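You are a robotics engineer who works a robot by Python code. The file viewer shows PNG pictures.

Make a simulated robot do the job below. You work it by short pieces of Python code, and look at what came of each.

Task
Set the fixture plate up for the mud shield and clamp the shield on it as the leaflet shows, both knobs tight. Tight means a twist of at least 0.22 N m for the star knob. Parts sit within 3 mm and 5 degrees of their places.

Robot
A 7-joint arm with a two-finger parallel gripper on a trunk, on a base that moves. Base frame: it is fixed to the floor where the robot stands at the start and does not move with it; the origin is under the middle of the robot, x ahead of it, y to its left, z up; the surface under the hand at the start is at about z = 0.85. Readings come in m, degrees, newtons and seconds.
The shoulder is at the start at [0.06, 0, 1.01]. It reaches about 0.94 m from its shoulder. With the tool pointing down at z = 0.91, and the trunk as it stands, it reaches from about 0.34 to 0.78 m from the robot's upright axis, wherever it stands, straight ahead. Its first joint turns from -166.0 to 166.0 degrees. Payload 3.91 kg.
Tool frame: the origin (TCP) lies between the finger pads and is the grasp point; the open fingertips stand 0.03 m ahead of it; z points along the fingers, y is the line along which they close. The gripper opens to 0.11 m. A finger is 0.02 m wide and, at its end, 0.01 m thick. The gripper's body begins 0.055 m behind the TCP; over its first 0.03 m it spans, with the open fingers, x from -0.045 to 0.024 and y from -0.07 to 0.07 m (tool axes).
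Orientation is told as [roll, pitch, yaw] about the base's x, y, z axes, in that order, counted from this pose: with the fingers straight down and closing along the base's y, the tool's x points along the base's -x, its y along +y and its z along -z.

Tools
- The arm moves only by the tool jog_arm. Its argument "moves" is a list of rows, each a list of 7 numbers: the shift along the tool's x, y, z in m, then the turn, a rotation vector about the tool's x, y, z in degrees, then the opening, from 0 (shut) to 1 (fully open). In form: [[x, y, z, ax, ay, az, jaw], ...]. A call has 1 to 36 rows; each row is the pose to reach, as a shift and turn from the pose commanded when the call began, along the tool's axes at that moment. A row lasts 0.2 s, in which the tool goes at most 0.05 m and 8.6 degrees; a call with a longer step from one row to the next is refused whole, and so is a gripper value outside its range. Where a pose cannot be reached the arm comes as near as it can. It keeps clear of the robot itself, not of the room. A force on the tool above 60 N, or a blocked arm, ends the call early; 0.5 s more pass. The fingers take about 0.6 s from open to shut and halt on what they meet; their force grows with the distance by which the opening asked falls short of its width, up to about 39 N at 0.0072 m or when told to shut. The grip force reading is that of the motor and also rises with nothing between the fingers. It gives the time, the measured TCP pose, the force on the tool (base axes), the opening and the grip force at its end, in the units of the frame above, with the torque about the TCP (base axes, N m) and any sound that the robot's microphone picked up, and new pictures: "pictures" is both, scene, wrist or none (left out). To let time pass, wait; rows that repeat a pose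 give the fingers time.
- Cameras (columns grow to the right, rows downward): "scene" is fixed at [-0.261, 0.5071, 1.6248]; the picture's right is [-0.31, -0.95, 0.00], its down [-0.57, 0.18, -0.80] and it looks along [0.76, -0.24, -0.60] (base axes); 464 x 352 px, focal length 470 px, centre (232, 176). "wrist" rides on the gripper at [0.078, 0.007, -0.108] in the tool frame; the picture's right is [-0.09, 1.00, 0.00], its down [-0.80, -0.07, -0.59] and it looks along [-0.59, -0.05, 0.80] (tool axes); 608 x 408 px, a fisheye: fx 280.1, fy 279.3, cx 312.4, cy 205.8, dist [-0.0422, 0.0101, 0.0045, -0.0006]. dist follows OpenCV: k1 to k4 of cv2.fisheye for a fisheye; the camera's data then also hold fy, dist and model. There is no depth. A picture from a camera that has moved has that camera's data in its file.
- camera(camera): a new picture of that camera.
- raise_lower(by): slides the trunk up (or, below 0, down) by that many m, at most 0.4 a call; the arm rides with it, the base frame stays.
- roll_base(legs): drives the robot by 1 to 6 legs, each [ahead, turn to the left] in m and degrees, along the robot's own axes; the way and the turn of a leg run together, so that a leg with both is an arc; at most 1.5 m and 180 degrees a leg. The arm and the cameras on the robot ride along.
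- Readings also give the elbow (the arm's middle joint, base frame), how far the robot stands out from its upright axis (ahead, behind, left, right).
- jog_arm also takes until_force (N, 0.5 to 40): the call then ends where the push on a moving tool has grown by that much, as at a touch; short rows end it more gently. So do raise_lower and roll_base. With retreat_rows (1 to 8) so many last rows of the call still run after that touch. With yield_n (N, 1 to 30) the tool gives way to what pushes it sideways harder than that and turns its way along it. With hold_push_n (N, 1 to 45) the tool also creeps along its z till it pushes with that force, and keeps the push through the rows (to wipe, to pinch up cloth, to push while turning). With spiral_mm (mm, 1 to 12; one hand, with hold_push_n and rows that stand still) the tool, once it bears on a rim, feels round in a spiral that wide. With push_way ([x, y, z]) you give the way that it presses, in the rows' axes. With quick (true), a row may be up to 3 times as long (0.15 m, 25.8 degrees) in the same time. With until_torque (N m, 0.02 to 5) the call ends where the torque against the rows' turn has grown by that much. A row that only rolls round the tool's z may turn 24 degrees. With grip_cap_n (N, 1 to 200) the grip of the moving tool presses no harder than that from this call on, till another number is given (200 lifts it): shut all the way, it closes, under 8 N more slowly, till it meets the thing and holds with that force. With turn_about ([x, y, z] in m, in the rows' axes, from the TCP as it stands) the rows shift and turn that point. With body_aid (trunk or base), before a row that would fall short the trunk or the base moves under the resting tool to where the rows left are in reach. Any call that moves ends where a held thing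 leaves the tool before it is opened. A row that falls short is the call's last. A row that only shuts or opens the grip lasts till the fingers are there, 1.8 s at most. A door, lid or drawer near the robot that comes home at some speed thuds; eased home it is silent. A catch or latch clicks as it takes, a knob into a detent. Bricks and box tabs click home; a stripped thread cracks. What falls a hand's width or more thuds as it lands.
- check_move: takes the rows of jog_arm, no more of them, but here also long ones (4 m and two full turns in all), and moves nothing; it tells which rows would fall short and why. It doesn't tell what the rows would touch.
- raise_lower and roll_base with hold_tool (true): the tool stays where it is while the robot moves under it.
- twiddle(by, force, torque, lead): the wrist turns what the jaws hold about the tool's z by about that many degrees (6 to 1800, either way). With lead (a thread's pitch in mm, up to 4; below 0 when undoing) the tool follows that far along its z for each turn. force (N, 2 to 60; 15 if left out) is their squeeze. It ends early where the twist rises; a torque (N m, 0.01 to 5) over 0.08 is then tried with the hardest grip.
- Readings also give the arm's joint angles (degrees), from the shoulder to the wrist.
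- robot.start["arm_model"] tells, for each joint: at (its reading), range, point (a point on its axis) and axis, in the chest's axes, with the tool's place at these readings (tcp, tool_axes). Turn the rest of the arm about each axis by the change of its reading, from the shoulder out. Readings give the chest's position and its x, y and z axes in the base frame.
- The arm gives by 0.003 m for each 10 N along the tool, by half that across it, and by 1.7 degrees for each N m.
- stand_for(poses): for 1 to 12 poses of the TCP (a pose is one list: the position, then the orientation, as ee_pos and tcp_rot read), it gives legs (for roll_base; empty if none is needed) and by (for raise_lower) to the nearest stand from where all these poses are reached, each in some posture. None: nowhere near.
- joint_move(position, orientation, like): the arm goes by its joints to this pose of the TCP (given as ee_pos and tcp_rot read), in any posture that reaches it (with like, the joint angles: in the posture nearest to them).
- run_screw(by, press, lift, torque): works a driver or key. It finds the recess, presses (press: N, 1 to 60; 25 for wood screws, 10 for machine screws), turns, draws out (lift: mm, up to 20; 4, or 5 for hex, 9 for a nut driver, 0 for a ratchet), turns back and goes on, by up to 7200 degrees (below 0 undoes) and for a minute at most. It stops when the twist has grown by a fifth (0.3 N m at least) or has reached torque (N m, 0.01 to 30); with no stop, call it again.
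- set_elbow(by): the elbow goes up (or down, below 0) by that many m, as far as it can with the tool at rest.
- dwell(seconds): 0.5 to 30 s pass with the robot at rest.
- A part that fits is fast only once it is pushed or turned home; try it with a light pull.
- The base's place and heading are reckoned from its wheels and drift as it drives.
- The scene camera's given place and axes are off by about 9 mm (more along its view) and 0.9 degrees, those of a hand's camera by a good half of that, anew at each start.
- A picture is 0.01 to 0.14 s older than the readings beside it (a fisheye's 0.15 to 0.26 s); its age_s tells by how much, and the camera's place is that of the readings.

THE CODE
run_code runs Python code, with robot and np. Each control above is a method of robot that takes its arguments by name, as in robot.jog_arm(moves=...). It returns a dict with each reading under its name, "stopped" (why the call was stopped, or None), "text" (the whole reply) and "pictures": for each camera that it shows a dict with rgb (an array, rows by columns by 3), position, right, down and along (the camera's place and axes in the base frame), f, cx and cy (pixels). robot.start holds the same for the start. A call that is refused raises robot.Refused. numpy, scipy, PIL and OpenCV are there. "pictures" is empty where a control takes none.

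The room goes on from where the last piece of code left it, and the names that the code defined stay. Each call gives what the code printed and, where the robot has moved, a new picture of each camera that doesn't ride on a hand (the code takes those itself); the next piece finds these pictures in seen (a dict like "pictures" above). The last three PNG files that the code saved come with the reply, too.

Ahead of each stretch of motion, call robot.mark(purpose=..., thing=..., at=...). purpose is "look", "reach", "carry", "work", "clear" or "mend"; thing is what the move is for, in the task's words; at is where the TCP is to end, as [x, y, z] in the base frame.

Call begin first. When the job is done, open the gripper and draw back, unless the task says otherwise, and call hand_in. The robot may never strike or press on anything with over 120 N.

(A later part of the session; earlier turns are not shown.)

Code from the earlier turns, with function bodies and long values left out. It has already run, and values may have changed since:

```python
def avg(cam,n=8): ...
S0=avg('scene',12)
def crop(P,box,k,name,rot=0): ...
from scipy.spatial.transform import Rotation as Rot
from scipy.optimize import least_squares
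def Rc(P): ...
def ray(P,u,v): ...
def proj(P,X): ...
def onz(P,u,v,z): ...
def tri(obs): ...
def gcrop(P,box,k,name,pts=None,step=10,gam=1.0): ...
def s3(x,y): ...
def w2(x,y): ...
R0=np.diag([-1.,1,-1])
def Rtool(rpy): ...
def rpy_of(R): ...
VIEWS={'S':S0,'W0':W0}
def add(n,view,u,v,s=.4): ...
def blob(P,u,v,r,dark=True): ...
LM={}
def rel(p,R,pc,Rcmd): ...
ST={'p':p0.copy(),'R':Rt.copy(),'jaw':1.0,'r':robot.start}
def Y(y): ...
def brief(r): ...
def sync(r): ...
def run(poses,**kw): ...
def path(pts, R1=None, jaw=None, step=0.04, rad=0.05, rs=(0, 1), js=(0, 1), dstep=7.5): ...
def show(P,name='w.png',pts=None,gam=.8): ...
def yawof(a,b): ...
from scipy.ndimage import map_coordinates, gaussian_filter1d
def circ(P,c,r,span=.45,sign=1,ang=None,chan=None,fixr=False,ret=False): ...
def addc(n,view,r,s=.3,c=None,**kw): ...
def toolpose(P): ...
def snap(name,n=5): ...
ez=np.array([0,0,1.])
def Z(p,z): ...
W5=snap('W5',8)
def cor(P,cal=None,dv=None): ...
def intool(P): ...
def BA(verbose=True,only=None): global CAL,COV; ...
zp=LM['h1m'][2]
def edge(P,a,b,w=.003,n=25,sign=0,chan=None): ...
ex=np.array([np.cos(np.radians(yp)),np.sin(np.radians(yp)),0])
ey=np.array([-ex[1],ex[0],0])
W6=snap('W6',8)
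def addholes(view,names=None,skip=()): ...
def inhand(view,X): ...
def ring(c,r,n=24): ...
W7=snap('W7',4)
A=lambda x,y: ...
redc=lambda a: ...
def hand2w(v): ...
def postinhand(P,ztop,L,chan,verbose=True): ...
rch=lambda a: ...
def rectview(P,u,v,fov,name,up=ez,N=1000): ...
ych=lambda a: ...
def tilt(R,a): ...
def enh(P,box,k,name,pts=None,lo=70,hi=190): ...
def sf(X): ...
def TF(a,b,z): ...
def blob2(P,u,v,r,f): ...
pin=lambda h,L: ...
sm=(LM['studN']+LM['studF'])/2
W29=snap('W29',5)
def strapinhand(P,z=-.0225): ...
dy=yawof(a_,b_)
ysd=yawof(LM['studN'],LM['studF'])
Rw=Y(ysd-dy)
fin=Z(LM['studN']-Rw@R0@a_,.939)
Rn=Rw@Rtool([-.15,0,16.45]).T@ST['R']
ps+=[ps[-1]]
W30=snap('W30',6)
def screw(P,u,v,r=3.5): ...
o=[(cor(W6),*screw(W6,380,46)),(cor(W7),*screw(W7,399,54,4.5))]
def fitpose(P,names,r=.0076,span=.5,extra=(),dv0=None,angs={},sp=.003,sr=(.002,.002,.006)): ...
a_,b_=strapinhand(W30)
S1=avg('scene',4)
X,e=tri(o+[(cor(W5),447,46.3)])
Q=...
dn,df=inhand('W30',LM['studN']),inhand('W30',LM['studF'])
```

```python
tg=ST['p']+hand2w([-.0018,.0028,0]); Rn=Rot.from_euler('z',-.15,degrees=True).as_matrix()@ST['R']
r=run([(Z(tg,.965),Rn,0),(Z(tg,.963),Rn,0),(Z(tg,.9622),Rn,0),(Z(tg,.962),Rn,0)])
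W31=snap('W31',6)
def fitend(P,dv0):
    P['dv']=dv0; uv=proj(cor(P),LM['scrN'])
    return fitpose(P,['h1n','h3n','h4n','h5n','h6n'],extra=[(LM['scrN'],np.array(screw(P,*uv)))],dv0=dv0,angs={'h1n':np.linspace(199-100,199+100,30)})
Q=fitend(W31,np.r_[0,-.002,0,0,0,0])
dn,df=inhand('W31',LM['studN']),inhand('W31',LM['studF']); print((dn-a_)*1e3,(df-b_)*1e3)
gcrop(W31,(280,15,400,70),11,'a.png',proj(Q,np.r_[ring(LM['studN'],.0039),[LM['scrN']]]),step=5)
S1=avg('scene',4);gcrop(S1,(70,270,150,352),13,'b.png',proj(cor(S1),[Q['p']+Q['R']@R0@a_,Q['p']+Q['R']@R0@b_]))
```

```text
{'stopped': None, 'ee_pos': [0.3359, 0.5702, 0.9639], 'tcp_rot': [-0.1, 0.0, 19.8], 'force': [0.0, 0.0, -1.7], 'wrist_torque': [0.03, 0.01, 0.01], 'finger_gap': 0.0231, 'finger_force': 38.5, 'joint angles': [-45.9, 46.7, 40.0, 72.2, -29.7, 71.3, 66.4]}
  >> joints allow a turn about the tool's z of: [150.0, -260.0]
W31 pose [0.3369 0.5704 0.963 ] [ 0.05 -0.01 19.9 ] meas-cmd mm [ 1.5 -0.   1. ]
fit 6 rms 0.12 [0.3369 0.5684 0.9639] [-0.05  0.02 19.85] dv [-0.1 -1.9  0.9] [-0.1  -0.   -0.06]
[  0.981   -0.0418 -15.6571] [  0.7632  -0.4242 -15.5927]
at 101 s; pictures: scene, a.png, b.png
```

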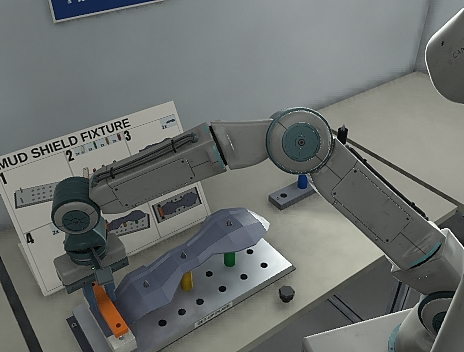

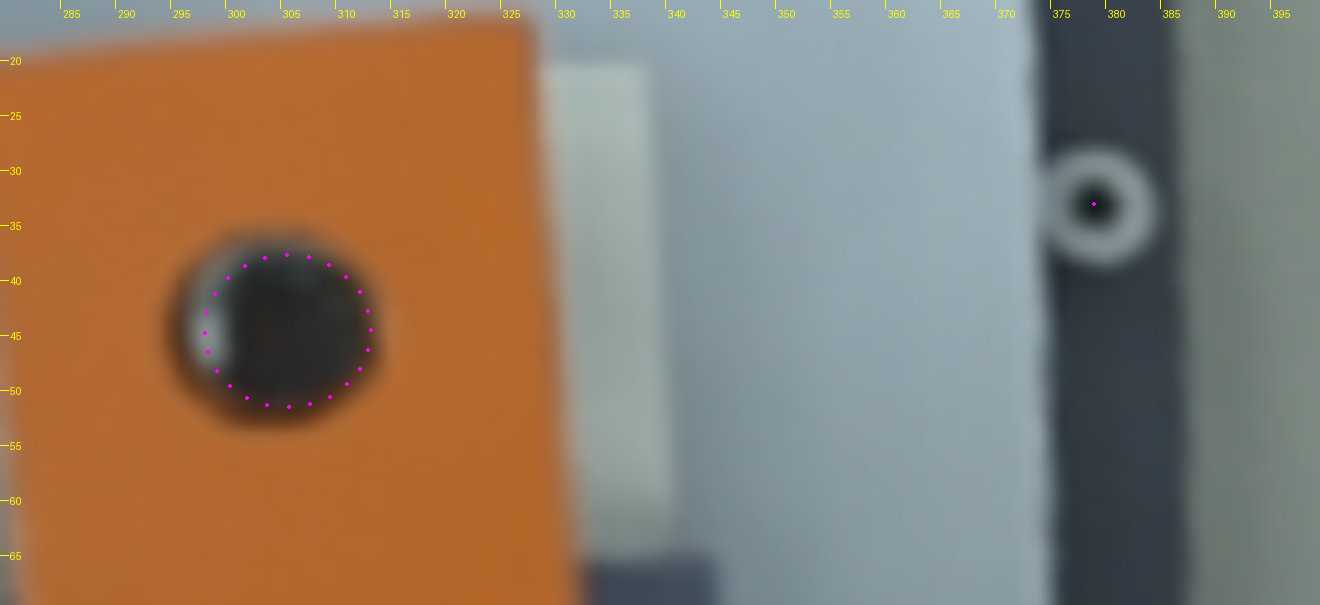

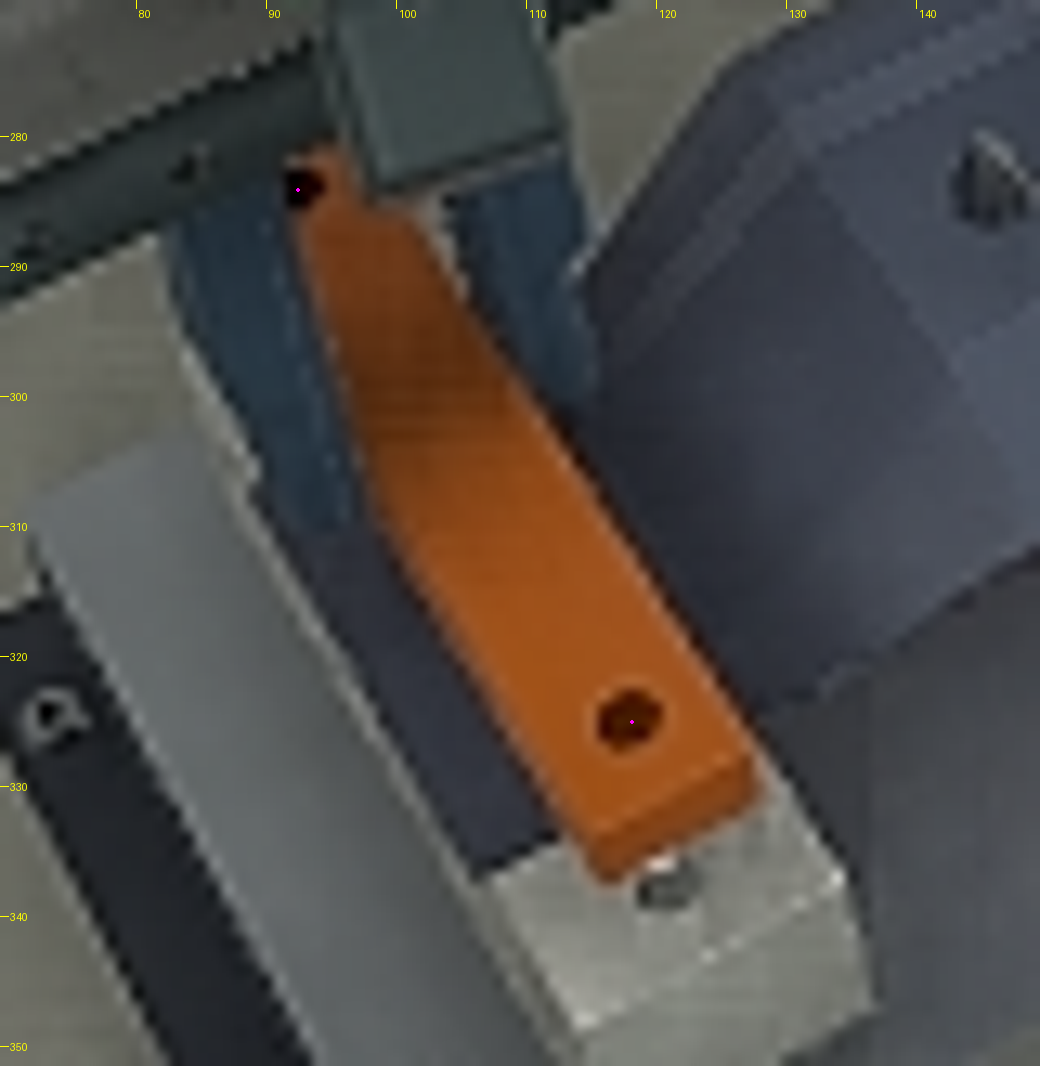

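```python
tg=ST['p']+hand2w([.0009,.0001,0])
r=run([(Z(tg,z),ST['R'],0) for z in(.961,.959,.957,.955,.951,.946,.942,.939,.936,.933,.930,.928)],until_force=6)
W32=snap('W32',5); show(W32)
S1=avg('scene',4);gcrop(S1,(70,270,150,352),13,'b.png')
```

```text
{'stopped': "stopped in row 11: the force on the tool changed by as much as was asked; the commanded pose now lies on the row's line, as far along as the tool got", 'ee_pos': [0.3367, 0.5692, 0.9394], 'tcp_rot': [-0.2, -0.2, 19.6], 'force': [1.3, -1.7, 0.7], 'wrist_torque': [-0.04, -0.03, 0.0], 'finger_gap': 0.0231, 'finger_force': 38.6, 'joint angles': [-46.4, 48.0, 38.8, 73.6, -30.3, 68.7, 67.2]}
  >> joints allow a turn about the tool's z of: [150.0, -260.0]
  >> stopped in row 11: the force on the tool changed by as much as was asked; the commanded pose now lies on the row's line, as far along as the tool got
W32 pose [0.3379 0.57   0.9401] [-0.34 -0.03 19.64] meas-cmd mm [1.2 0.8 0.7]
at 104 s; pictures: scene, w.png, b.png
```

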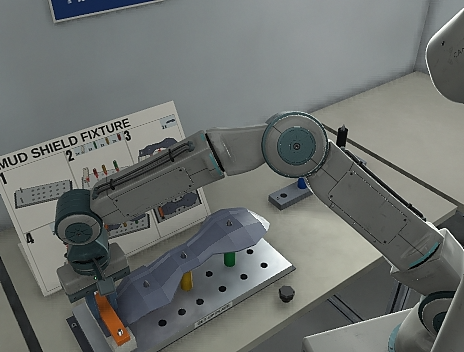

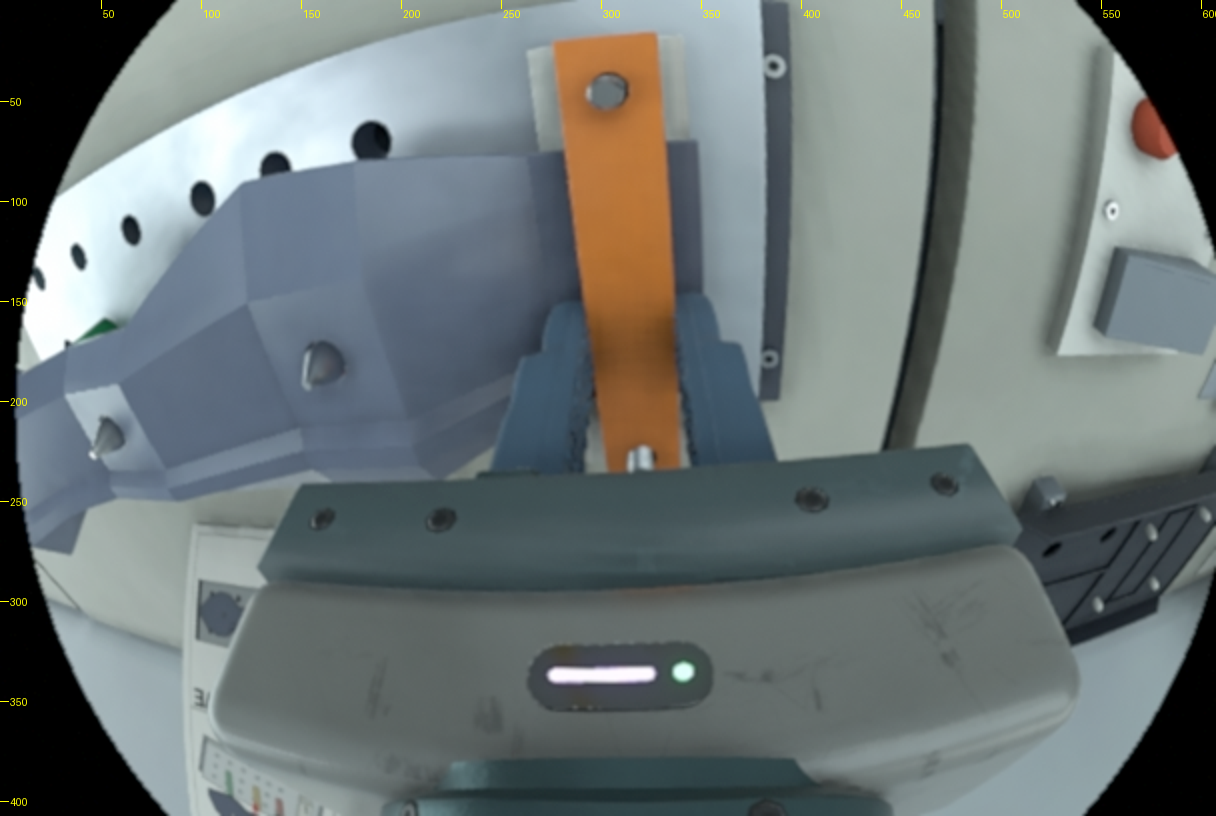

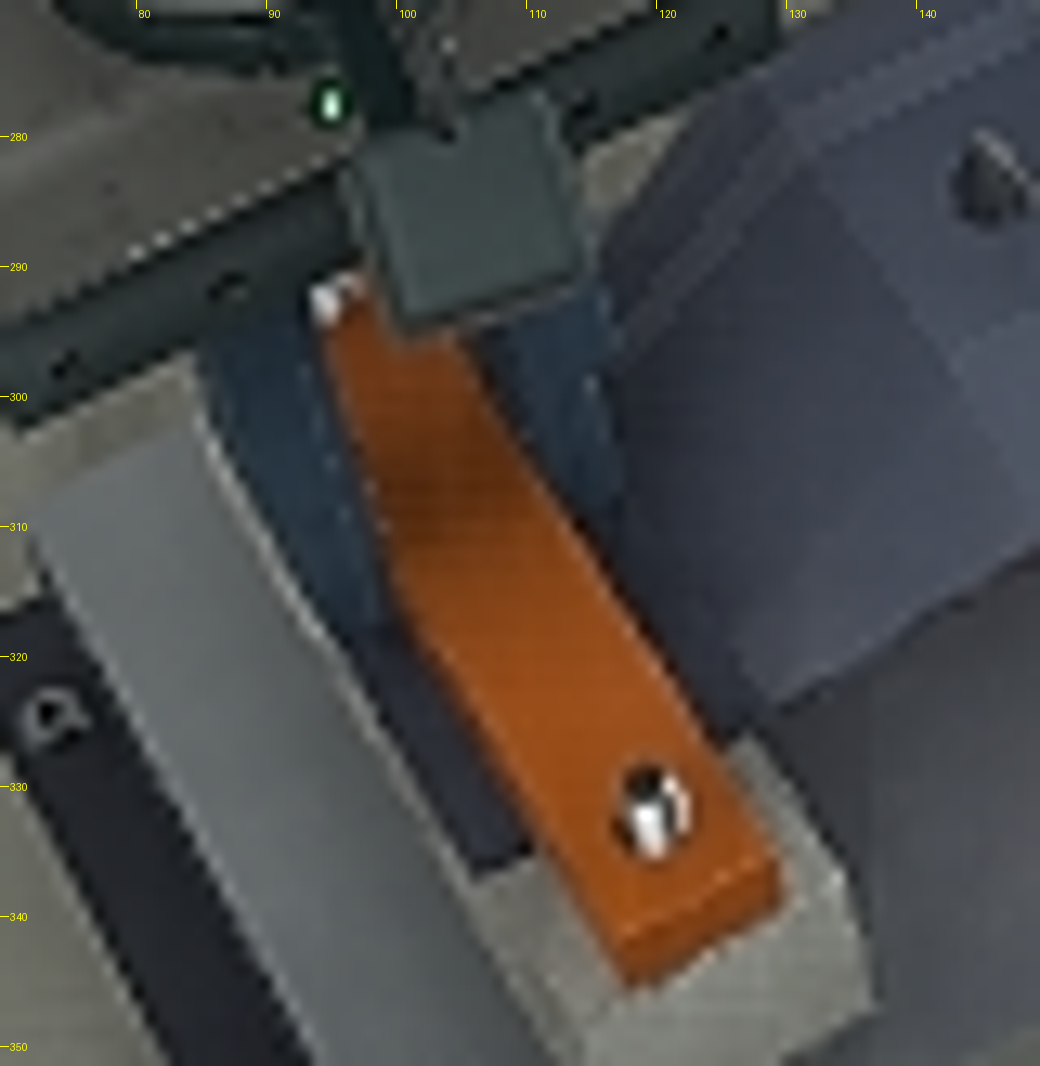

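```python
Q=fitend(W32,np.r_[0,-.002,0,0,0,0]); print(circ(W32,LM['studN'],.0036,span=.35,sign=-1),LM['studN'])
pz=ST['p'].copy(); k=LM['kB']
ps=path([Z(pz,1.04),Z(k-.0*ex,1.045),Z(k,.935)],Y(19),.52,step=.042,rad=.05)
print([ (round(p@ex,3),round(p@ey,3),round(p[2],3)) for p,_,_ in ps])
ps=[(p,R,.27 if i<2 else .52) for i,(p,R,j) in enumerate(ps)]; ps+=[ps[-1]]
ck=robot.check_move(moves=[[float(x) for x in rel(p_,R,ST['p'],ST['R'])]+[j] for p_,R,j in ps+[(Z(k,.886),Y(19),.52)]])['text']; print(len(ps),ck)
assert 'every' in ck
robot.mark(purpose='clear',thing='orange clamp strap',at=Z(pz,1.0).tolist())
r=run([(pz,ST['R'],.27)])
robot.mark(purpose='reach',thing='star knob',at=Z(k,.887).tolist())
r=run(ps)
W33=snap('W33',6); show(W33,pts=proj(cor(W33),np.array(list(LM.values()))))
enh(W33,(275,90,355,175),12,'a.png',lo=20,hi=160)
S2=avg('scene',4); gcrop(S2,(65,195,300,352),6,'b.png')
```

```text
fit 6 rms 0.15 [0.3375 0.5691 0.9394] [-0.27 -0.02 19.56] dv [-0.4 -0.9 -0.7] [ 0.06  0.03 -0.08]
(array([0.2722, 0.5453, 0.9258]), np.float64(0.004085341500374576), np.float64(0.20953779088784835)) [0.2724 0.5454 0.9258]
[(np.float64(0.505), np.float64(0.427), np.float64(0.954)), (np.float64(0.505), np.float64(0.427), np.float64(0.984)), (np.float64(0.501), np.float64(0.42), np.float64(1.023)), (np.float64(0.487), np.float64(0.388), np.float64(1.04)), (np.float64(0.471), np.float64(0.351), np.float64(1.041)), (np.float64(0.455), np.float64(0.315), np.float64(1.042)), (np.float64(0.439), np.float64(0.278), np.float64(1.042)), (np.float64(0.422), np.float64(0.241), np.float64(1.043)), (np.float64(0.406), np.float64(0.205), np.float64(1.043)), (np.float64(0.39), np.float64(0.168), np.float64(1.044)), (np.float64(0.374), np.float64(0.131), np.float64(1.043)), (np.float64(0.361), np.float64(0.104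), np.float64(1.019)), (np.float64(0.36), np.float64(0.1), np.float64(0.98)), (np.float64(0.36), np.float64(0.1), np.float64(0.95)), (np.float64(0.36), np.float64(0.1), np.float64(0.935))]
16 every row is in reach
{'stopped': None, 'ee_pos': [0.3372, 0.5705, 0.9395], 'tcp_rot': [-0.3, -0.1, 19.4], 'force': [-0.4, 0.3, -0.9], 'wrist_torque': [-0.01, -0.02, 0.0], 'finger_gap': 0.0302, 'finger_force': 0.0, 'joint angles': [-46.5, 48.1, 38.8, 73.4, -30.3, 68.8, 67.2]}
  >> mean force: [0.3, -0.41, 0.24]
  >> joints allow a turn about the tool's z of: [150.0, -260.0]
{'stopped': None, 'ee_pos': [0.3063, 0.2145, 0.9365], 'tcp_rot': [0.0, 0.2, 18.8], 'force': [0.8, -0.2, -0.3], 'wrist_torque': [0.0, 0.0, -0.02], 'finger_gap': 0.0569, 'finger_force': 0.1, 'joint angles': [-5.9, 1.6, 41.4, 140.0, -1.4, 39.0, 29.3]}
  >> joints allow a turn about the tool's z of: [140.0, -200.0]
W33 pose [0.3059 0.215  0.9361] [ 0.13  0.38 19.03] meas-cmd mm [-1.2  2.5  1.1]
at 109 s; pictures: scene, w.png, a.png, b.png
```

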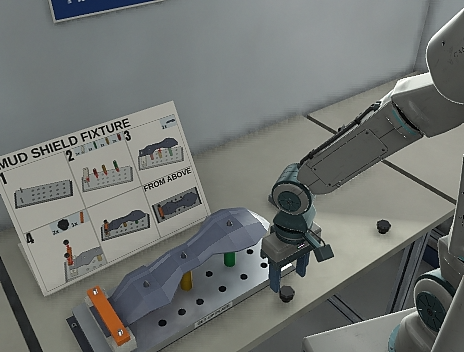

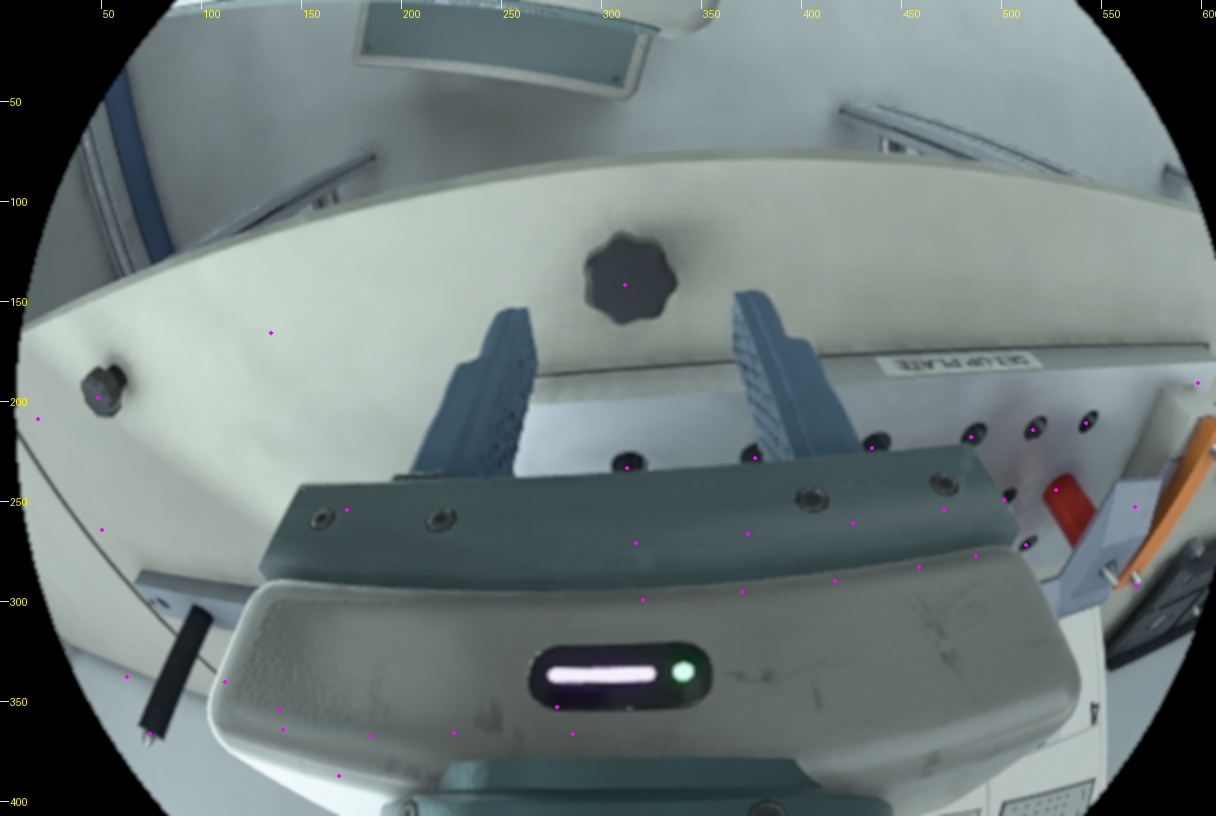

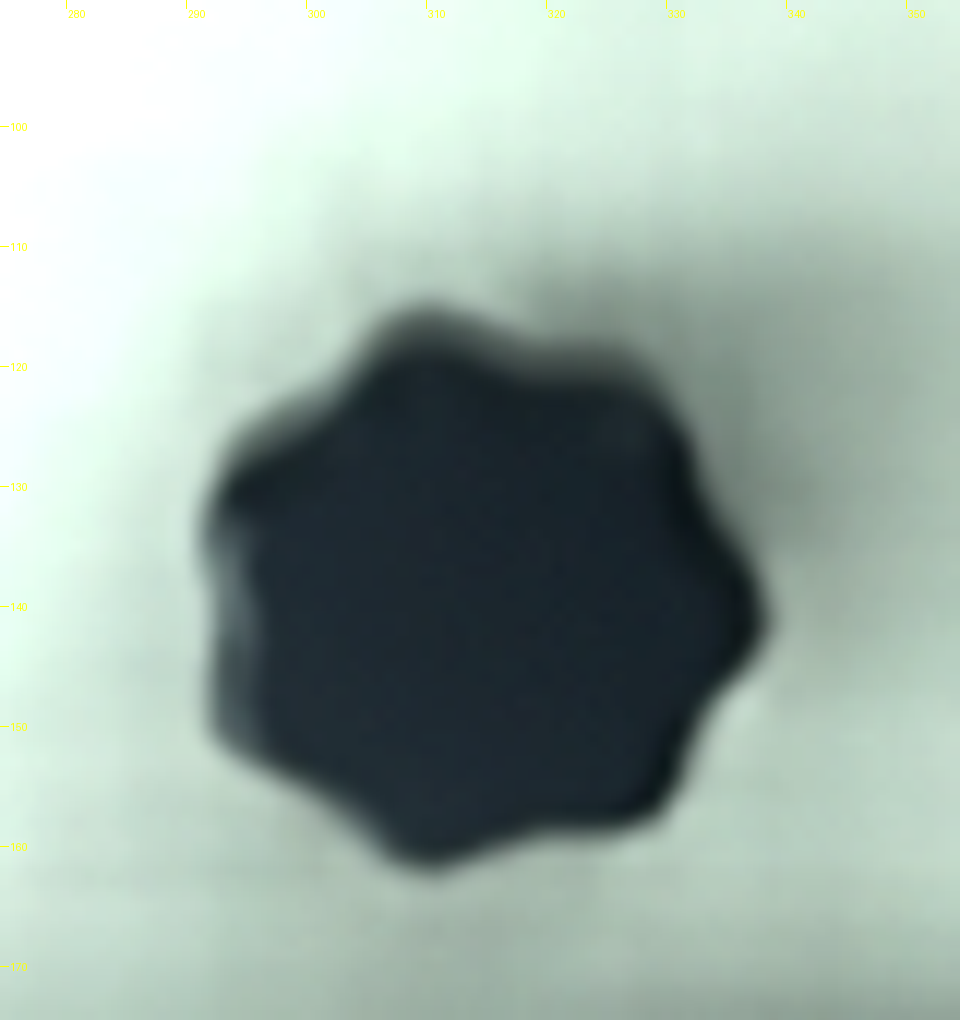

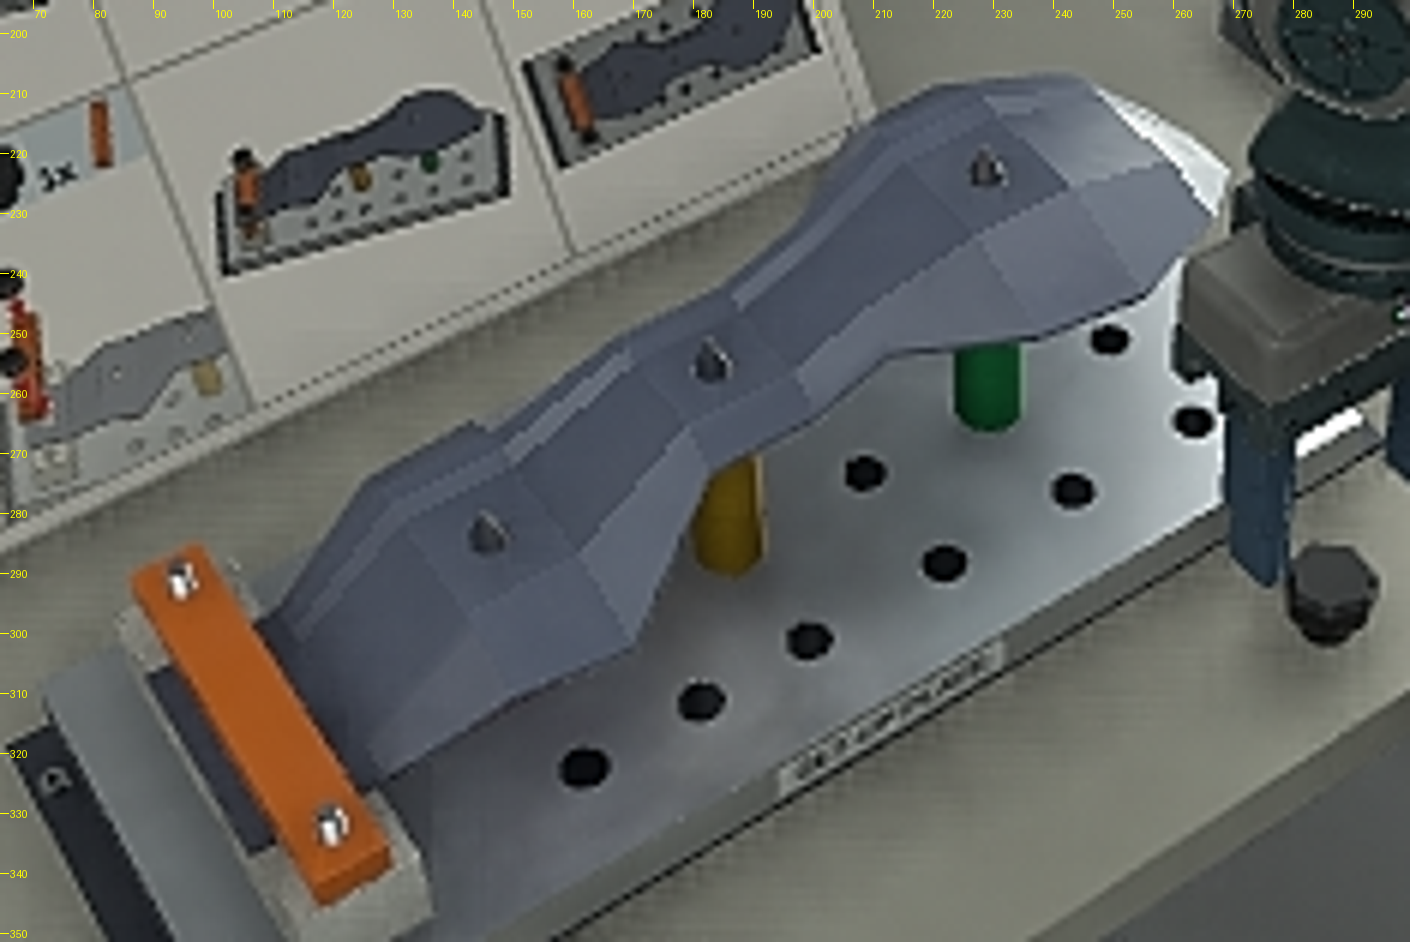

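```python
def starfit(P,c,h=.008,r0=.015,a=.001,free=True,mask=None,name=None,zoff=.0015):
    # silhouette fit of a 7-lobed prism; c = centre of its top
    Q=cor(P); g=P['rgb'].astype(float).mean(2); uc=proj(Q,np.array(c)-[0,0,zoff+h/2]); Rp=np.linalg.norm(proj(Q,np.array(c)+np.cross(Q['along'],ez)/np.linalg.norm(np.cross(Q['along'],ez))*.015)-proj(Q,c))
    A=np.linspace(-np.pi,np.pi,120,endpoint=False)
    if mask is not None: A=A[mask(np.degrees(A))]
    rr=np.linspace(.65,1.35,71)*Rp; ro=[]
    for t in A:
        pr=map_coordinates(g,[uc[1]+rr*np.sin(t),uc[0]+rr*np.cos(t)],order=1); d=gaussian_filter1d(pr,1.5,order=1,mode='nearest'); i=np.argmax(d); w=np.clip(d-.6*d[i],0,None)*(np.abs(rr-rr[i])<2); ro.append((rr*w).sum()/max(w.sum(),1e-9))
    ro=np.array(ro); th=np.linspace(0,2*np.pi,280,endpoint=False)
    def model(x):
        rad=(x[3] if free else r0)+(x[4] if free else a)*np.cos(7*(th-x[2])); out=[]
        for z in np.linspace(c[2]-zoff,c[2]-zoff-(x[5] if free else h),5):
            uv=proj(Q,np.c_[x[0]+rad*np.cos(th),x[1]+rad*np.sin(th),0*th+z])-uc; out.append(np.interp(A,np.arctan2(uv[:,1],uv[:,0]),np.hypot(*uv.T),period=2*np.pi))
        return np.max(out,0)
    s=min([least_squares(lambda x:model(x)-ro,[c[0],c[1],ph,r0,a,h],x_scale=[.001,.001,.05,.001,.001,.001],loss='cauchy',f_scale=.5) for ph in(0,.3,.6)],key=lambda s:s.cost); x=s.x
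    print('star',(x[:2]*1e3).round(2),'phase %.1f'%(np.degrees(x[2])%(360/7)),(x[3:]*1e3).round(2),'med %.2f'%np.median(np.abs(s.fun)))
    if name:
        m=model(x); b=(int(uc[0]-50),int(uc[1]-50),int(uc[0]+50),int(uc[1]+50)); gcrop(P,b,9,name,np.c_[uc[0]+m*np.cos(A),uc[1]+m*np.sin(A)],gam=.6)
    return np.array([x[0],x[1],c[2]]),np.degrees(x[2])%(360/7),x[3:]
for v,n in(('W28','kB'),('W20','kB'),('W0','kB'),('W28','kA'),('W1','kA'),('W0','kA')): print(v,n,end=' '); starfit(VIEWS[v],Z(LM[n],.8712))
Q=fitpose(W33,['h1n','h2n','h3n','h6n'],dv0=np.r_[0,-.002,.002,0,0,0],angs={'h6n':np.linspace(199-85,199+85,30)})
kc,ph,sh=starfit(W33,Z(LM['kB'],.8712),name='a.png'); print(inhand('W33',kc)*1e3)
```

```text
W28 kB star [306.9  214.17] phase 0.2 [15.44  0.96 10.09] med 0.30
W20 kB star [306.1  212.38] phase 26.9 [15.7  -0.87  8.51] med 0.12
W0 kB star [307.1  213.54] phase 3.2 [15.62  0.54  9.06] med 0.17
W28 kA star [428.44 -86.35] phase 8.0 [14.11 -0.61  7.83] med 0.45
W1 kA star [427.48 -84.05] phase 9.3 [15.79 -0.92  8.71] med 0.12
W0 kA star [427.31 -84.88] phase 35.2 [15.74  0.74  0.85] med 0.09
fit 4 rms 0.04 [0.3075 0.2142 0.9359] [ 0.13  0.39 19.07] dv [ 1.6 -0.8 -0.2] [-0.    0.    0.03]
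star [308.31 213.05] phase 26.6 [15.76 -0.96  8.05] med 0.19
[  0.8165  -1.5238 -64.663 ]
at 109 s; pictures: a.png
```

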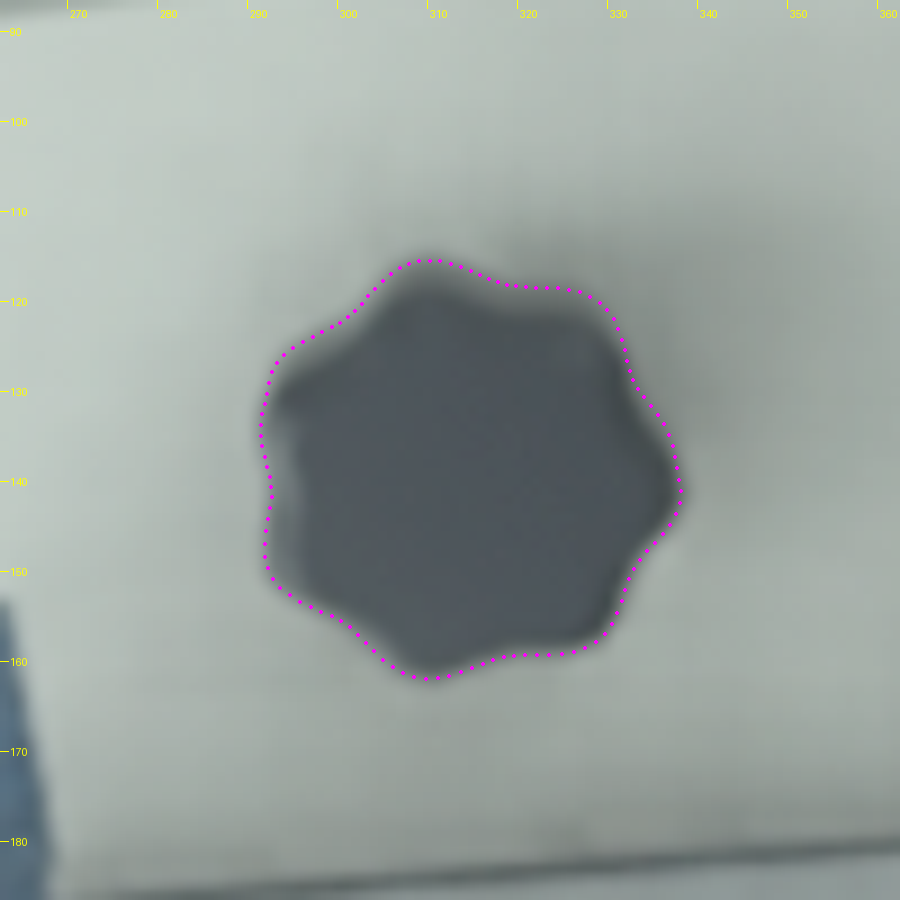

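```python
ZK=.873; kc=np.array([.3074,.2127,ZK]); Q=cor(W33)
tg=ST['p']+Z(kc,.889)-Q['p']; Rn=Y(13.8)@Rtool([.05,.3,18.95]).T@ST['R']
r=run(path([Z(tg,.915),tg],Rn,step=.02,rad=.01,rs=(0,.5)),until_force=8)
if not r['stopped'] and abs(r['force'][2])<4:
    r=run([(ST['p'],ST['R'],0)])
W34=snap('W34',5); show(W34,pts=proj(cor(W34),np.array(list(LM.values()))))
zk=ZK-(W34['p'][2]+r['ee_pos'][2])/2
kh,ph,sh=starfit(intool(W34),[0,0,zk],r0=.0156,a=.00095,free=False,mask=lambda A:(np.abs(np.abs(A)-90)<55),name='a.png'); print(zk)
```

```text
{'stopped': None, 'ee_pos': [0.3048, 0.2107, 0.8879], 'tcp_rot': [-0.2, 0.0, 13.8], 'force': [-0.7, -0.6, 0.0], 'wrist_torque': [-0.02, -0.01, 0.02], 'finger_gap': 0.0569, 'finger_force': 0.1, 'joint angles': [-10.5, 10.0, 38.4, 143.2, -13.1, 29.7, 46.1]}
  >> joints allow a turn about the tool's z of: [140.0, -270.0]
{'stopped': None, 'ee_pos': [0.3047, 0.2108, 0.8882], 'tcp_rot': [-0.2, -0.1, 13.8], 'force': [-0.2, -0.5, 1.5], 'wrist_torque': [-0.02, -0.01, 0.05], 'finger_gap': 0.032, 'finger_force': 39.5, 'joint angles': [-10.5, 10.0, 38.4, 143.2, -13.0, 29.7, 46.0]}
  >> mean force: [-0.17, -0.09, 0.86]
  >> joints allow a turn about the tool's z of: [140.0, -270.0]
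W34 pose [0.3067 0.2108 0.8885] [-0.34  0.09 13.89] meas-cmd mm [-0.3 -0.2  0.4]
star [ 0.85 -0.26] phase 39.3 [15.6   0.95  8.  ] med 0.28
-0.01535599160826262
at 111 s; pictures: scene, w.png, a.png
```

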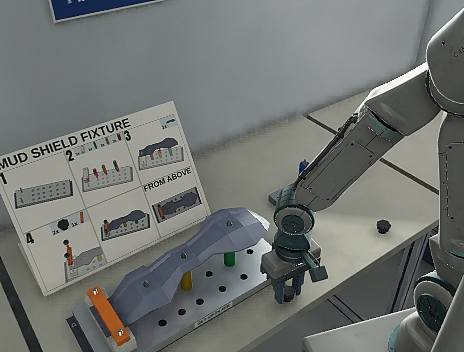

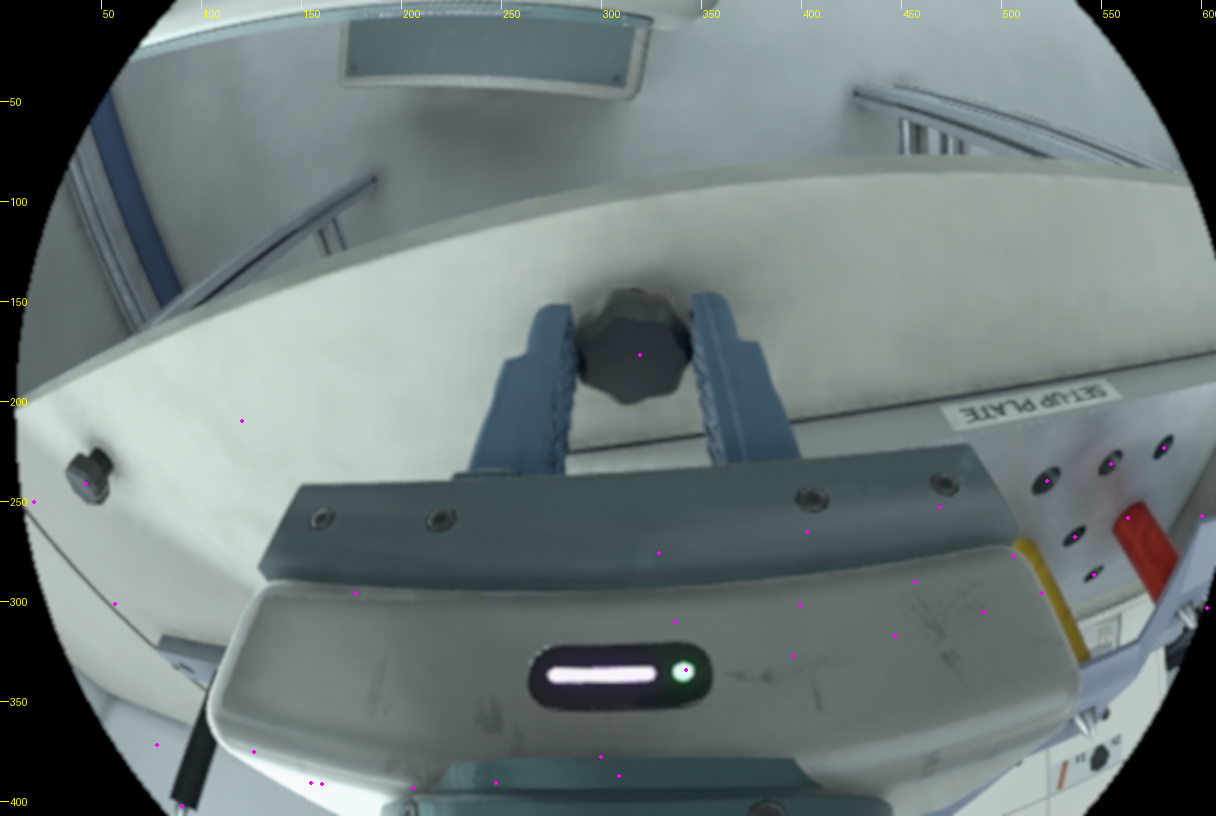

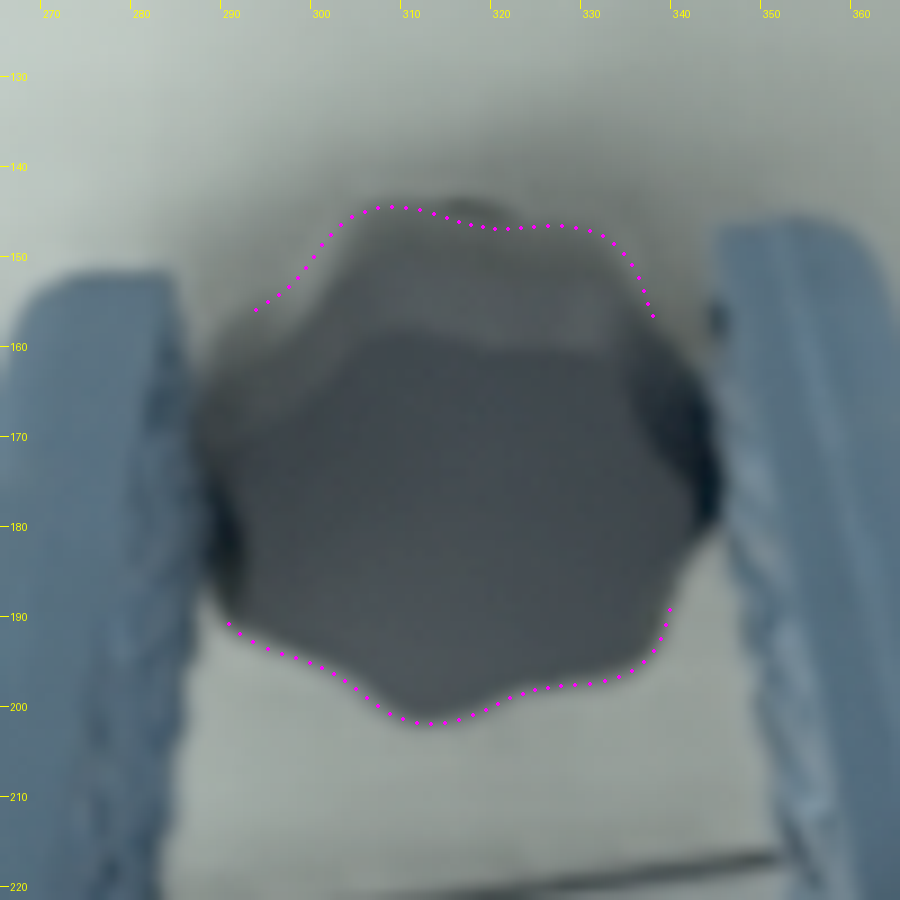

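```python
zb=.849-(W34['p'][2]+r['ee_pos'][2])/2; print(zb)
Rw=Y(175); fin=Z(LM['studF']-Rw@R0@kh+[0,.0015,0],.965)
robot.mark(purpose='carry',thing='star knob',at=fin.tolist())
Rn=Rw@Rtool([-.25,0,13.85]).T@ST['R']
ps=path([Z(ST['p'],1.06),Z(fin,1.06),Z(fin,.997)],Rn,0,step=.042,rad=.05,rs=(.17,.96),dstep=8.3)
ps=ps[1:5:2]+ps[5:]+[ps[-1]]*2
print([ (round(p@ex,3),round(p@ey,3),round(p[2],3),round(rpy_of(R)[2])) for p,R,_ in ps[:10]])
ck=robot.check_move(moves=[[float(x) for x in rel(p_,R,ST['p'],ST['R'])]+[j] for p_,R,j in ps])['text']; print(len(ps),ck)
assert 'every' in ck
r=run(ps)
W35=snap('W35',6); show(W35,pts=proj(cor(W35),np.array(list(LM.values()))))
kh,ph,sh=starfit(intool(W35),[0,0,zk],r0=.0156,a=.00095,free=False,mask=lambda A:(np.abs(np.abs(A)-90)<55))
gcrop(W35,(270,100,360,210),9,'a.png',gam=.7,step=5)
```

```text
-0.03935599160826264
[(np.float64(0.359), np.float64(0.099), np.float64(0.914), 14), (np.float64(0.359), np.float64(0.099), np.float64(0.96), 14), (np.float64(0.359), np.float64(0.099), np.float64(1.006), 21), (np.float64(0.36), np.float64(0.101), np.float64(1.029), 29), (np.float64(0.366), np.float64(0.11), np.float64(1.048), 37), (np.float64(0.376), np.float64(0.128), np.float64(1.058), 45), (np.float64(0.388), np.float64(0.148), np.float64(1.06), 53), (np.float64(0.399), np.float64(0.168), np.float64(1.06), 61), (np.float64(0.411), np.float64(0.187), np.float64(1.06), 69), (np.float64(0.422), np.float64(0.207), np.float64(1.06), 77)]
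26 every row is in reach
{'stopped': None, 'ee_pos': [0.3801, 0.5847, 0.9963], 'tcp_rot': [0.1, -0.4, 175.0], 'force': [-0.7, -0.1, -0.2], 'wrist_torque': [-0.02, -0.03, 0.0], 'finger_gap': 0.032, 'finger_force': 39.1, 'joint angles': [-42.1, 54.1, 52.1, 58.5, -39.7, 83.3, -90.4]}
  >> mean force: [0.05, 0.02, -0.01]
  >> joints allow a turn about the tool's z of: [290.0, -90.0]
W35 pose [0.3782 0.5811 0.997 ] [  0.13  -0.3  175.18] meas-cmd mm [-0.5 -2.   0. ]
star [ 0.66 -0.16] phase 38.9 [15.6   0.95  8.  ] med 0.47
at 117 s; pictures: scene, w.png, a.png
```

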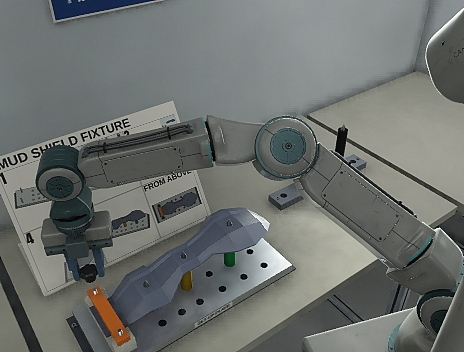

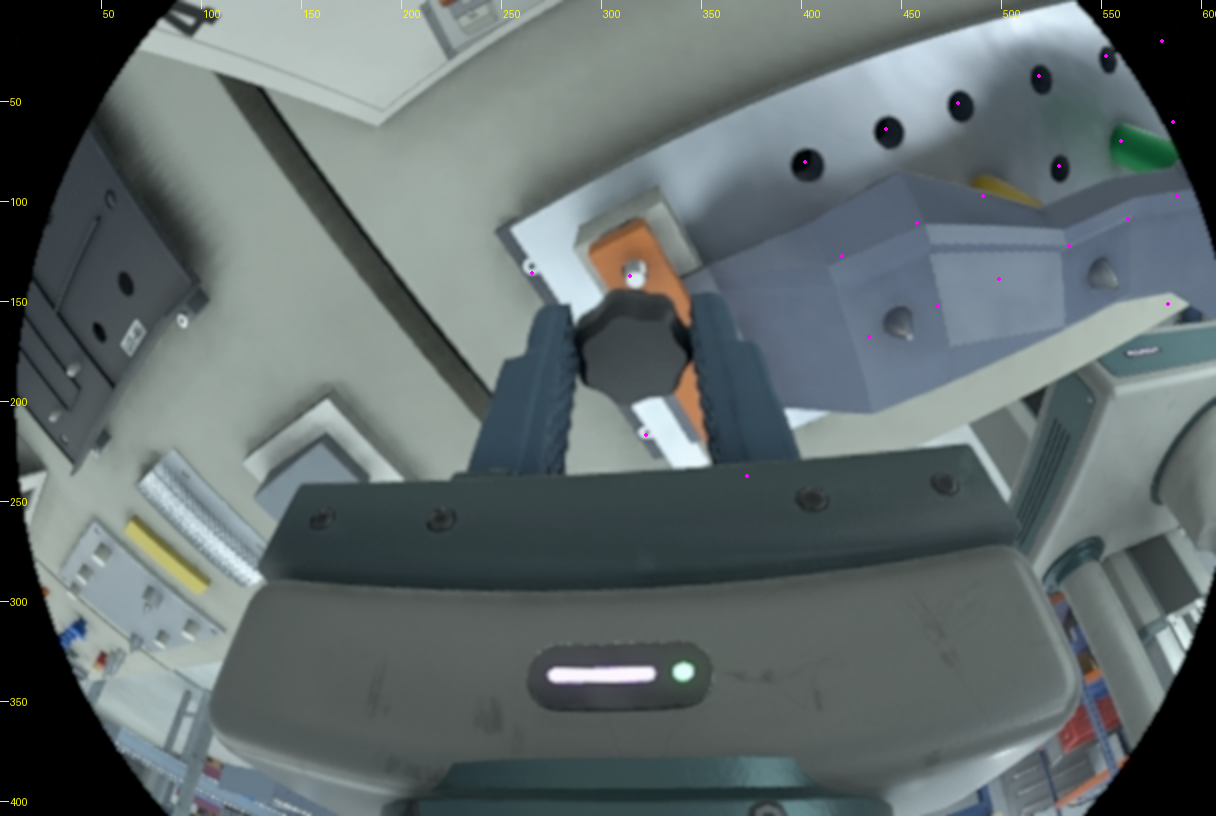

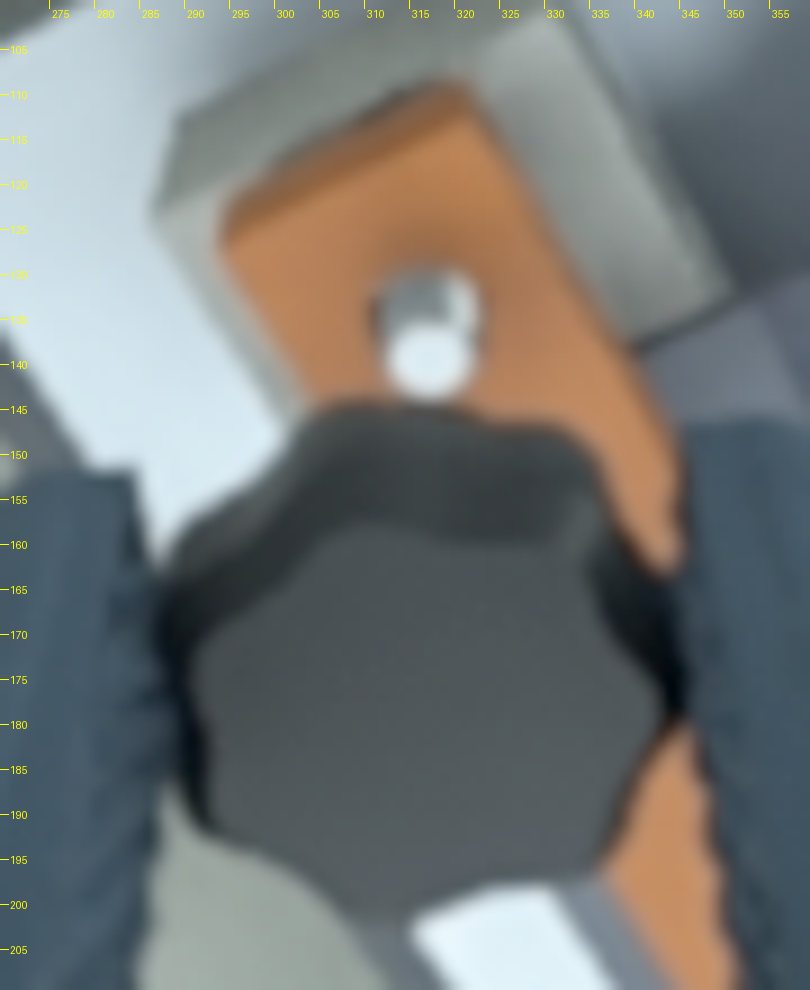

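```python
hf=['h1f','h2f','h3f','h4f','h4m']
Q=fitpose(W35,hf,extra=[(LM['studF'],np.array([317.1,139.6]))],dv0=np.zeros(6))
print(proj(Q,LM['studF']),onz(Q,317.1,139.6,LM['studF'][2])-LM['studF'])
kh=np.array([.0008,-.0002,zb]); sF=(LM['studF']+onz(Q,317.1,139.6,LM['studF'][2]))/2
Rw=Y(175.1); want=sF-Rw@R0@kh; dd=want-Q['p']; print(dd*1e3)
Rn=Rw@Q['R'].T@ST['R']; tg=ST['p']+Z(dd,0)
assert np.hypot(*dd[:2])<.005
r=run([(Z(tg,z),Rn,0) for z in(.99,.975,.970,.967,.965,.963,.961,.959,.957,.955)],until_force=4)
W36=snap('W36',5); show(W36); Q=fitpose(W36,hf,dv0=W35['dv']); print(inhand('W36',sF)*1e3)
S1=avg('scene',4);gcrop(S1,(65,250,125,310),15,'b.png',gam=.7)
```

```text
fit 6 rms 0.05 [0.3801 0.5825 0.9967] [  0.14  -0.32 175.15] dv [ 1.9  1.4 -0.3] [-0.01  0.02 -0.02]
[317.1035 139.5335] [-0.0001  0.      0.    ]
[ -1.472   -0.7967 -31.5023]
{'stopped': "stopped in row 7: the force on the tool changed by as much as was asked; the commanded pose now lies on the row's line, as far along as the tool got", 'ee_pos': [0.3783, 0.5841, 0.9645], 'tcp_rot': [0.0, -0.3, 175.0], 'force': [0.6, 0.6, -1.4], 'wrist_torque': [0.0, -0.02, -0.01], 'finger_gap': 0.032, 'finger_force': 38.7, 'joint angles': [-41.4, 55.2, 51.2, 62.2, -40.3, 79.1, -89.1]}
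  >> joints allow a turn about the tool's z of: [290.0, -90.0]
  >> stopped in row 7: the force on the tool changed by as much as was asked; the commanded pose now lies on the row's line, as far along as the tool got
W36 pose [0.3763 0.5801 0.9655] [  0.11  -0.41 175.09] meas-cmd mm [-2. -4.  1.]
fit 5 rms 0.06 [0.3797 0.5815 0.9631] [  0.07  -0.41 175.  ] dv [ 3.4  1.4 -2.3] [ 0.04 -0.   -0.1 ]
[  1.6453  -0.3432 -37.3081]
at 119 s; pictures: scene, w.png, b.png
```

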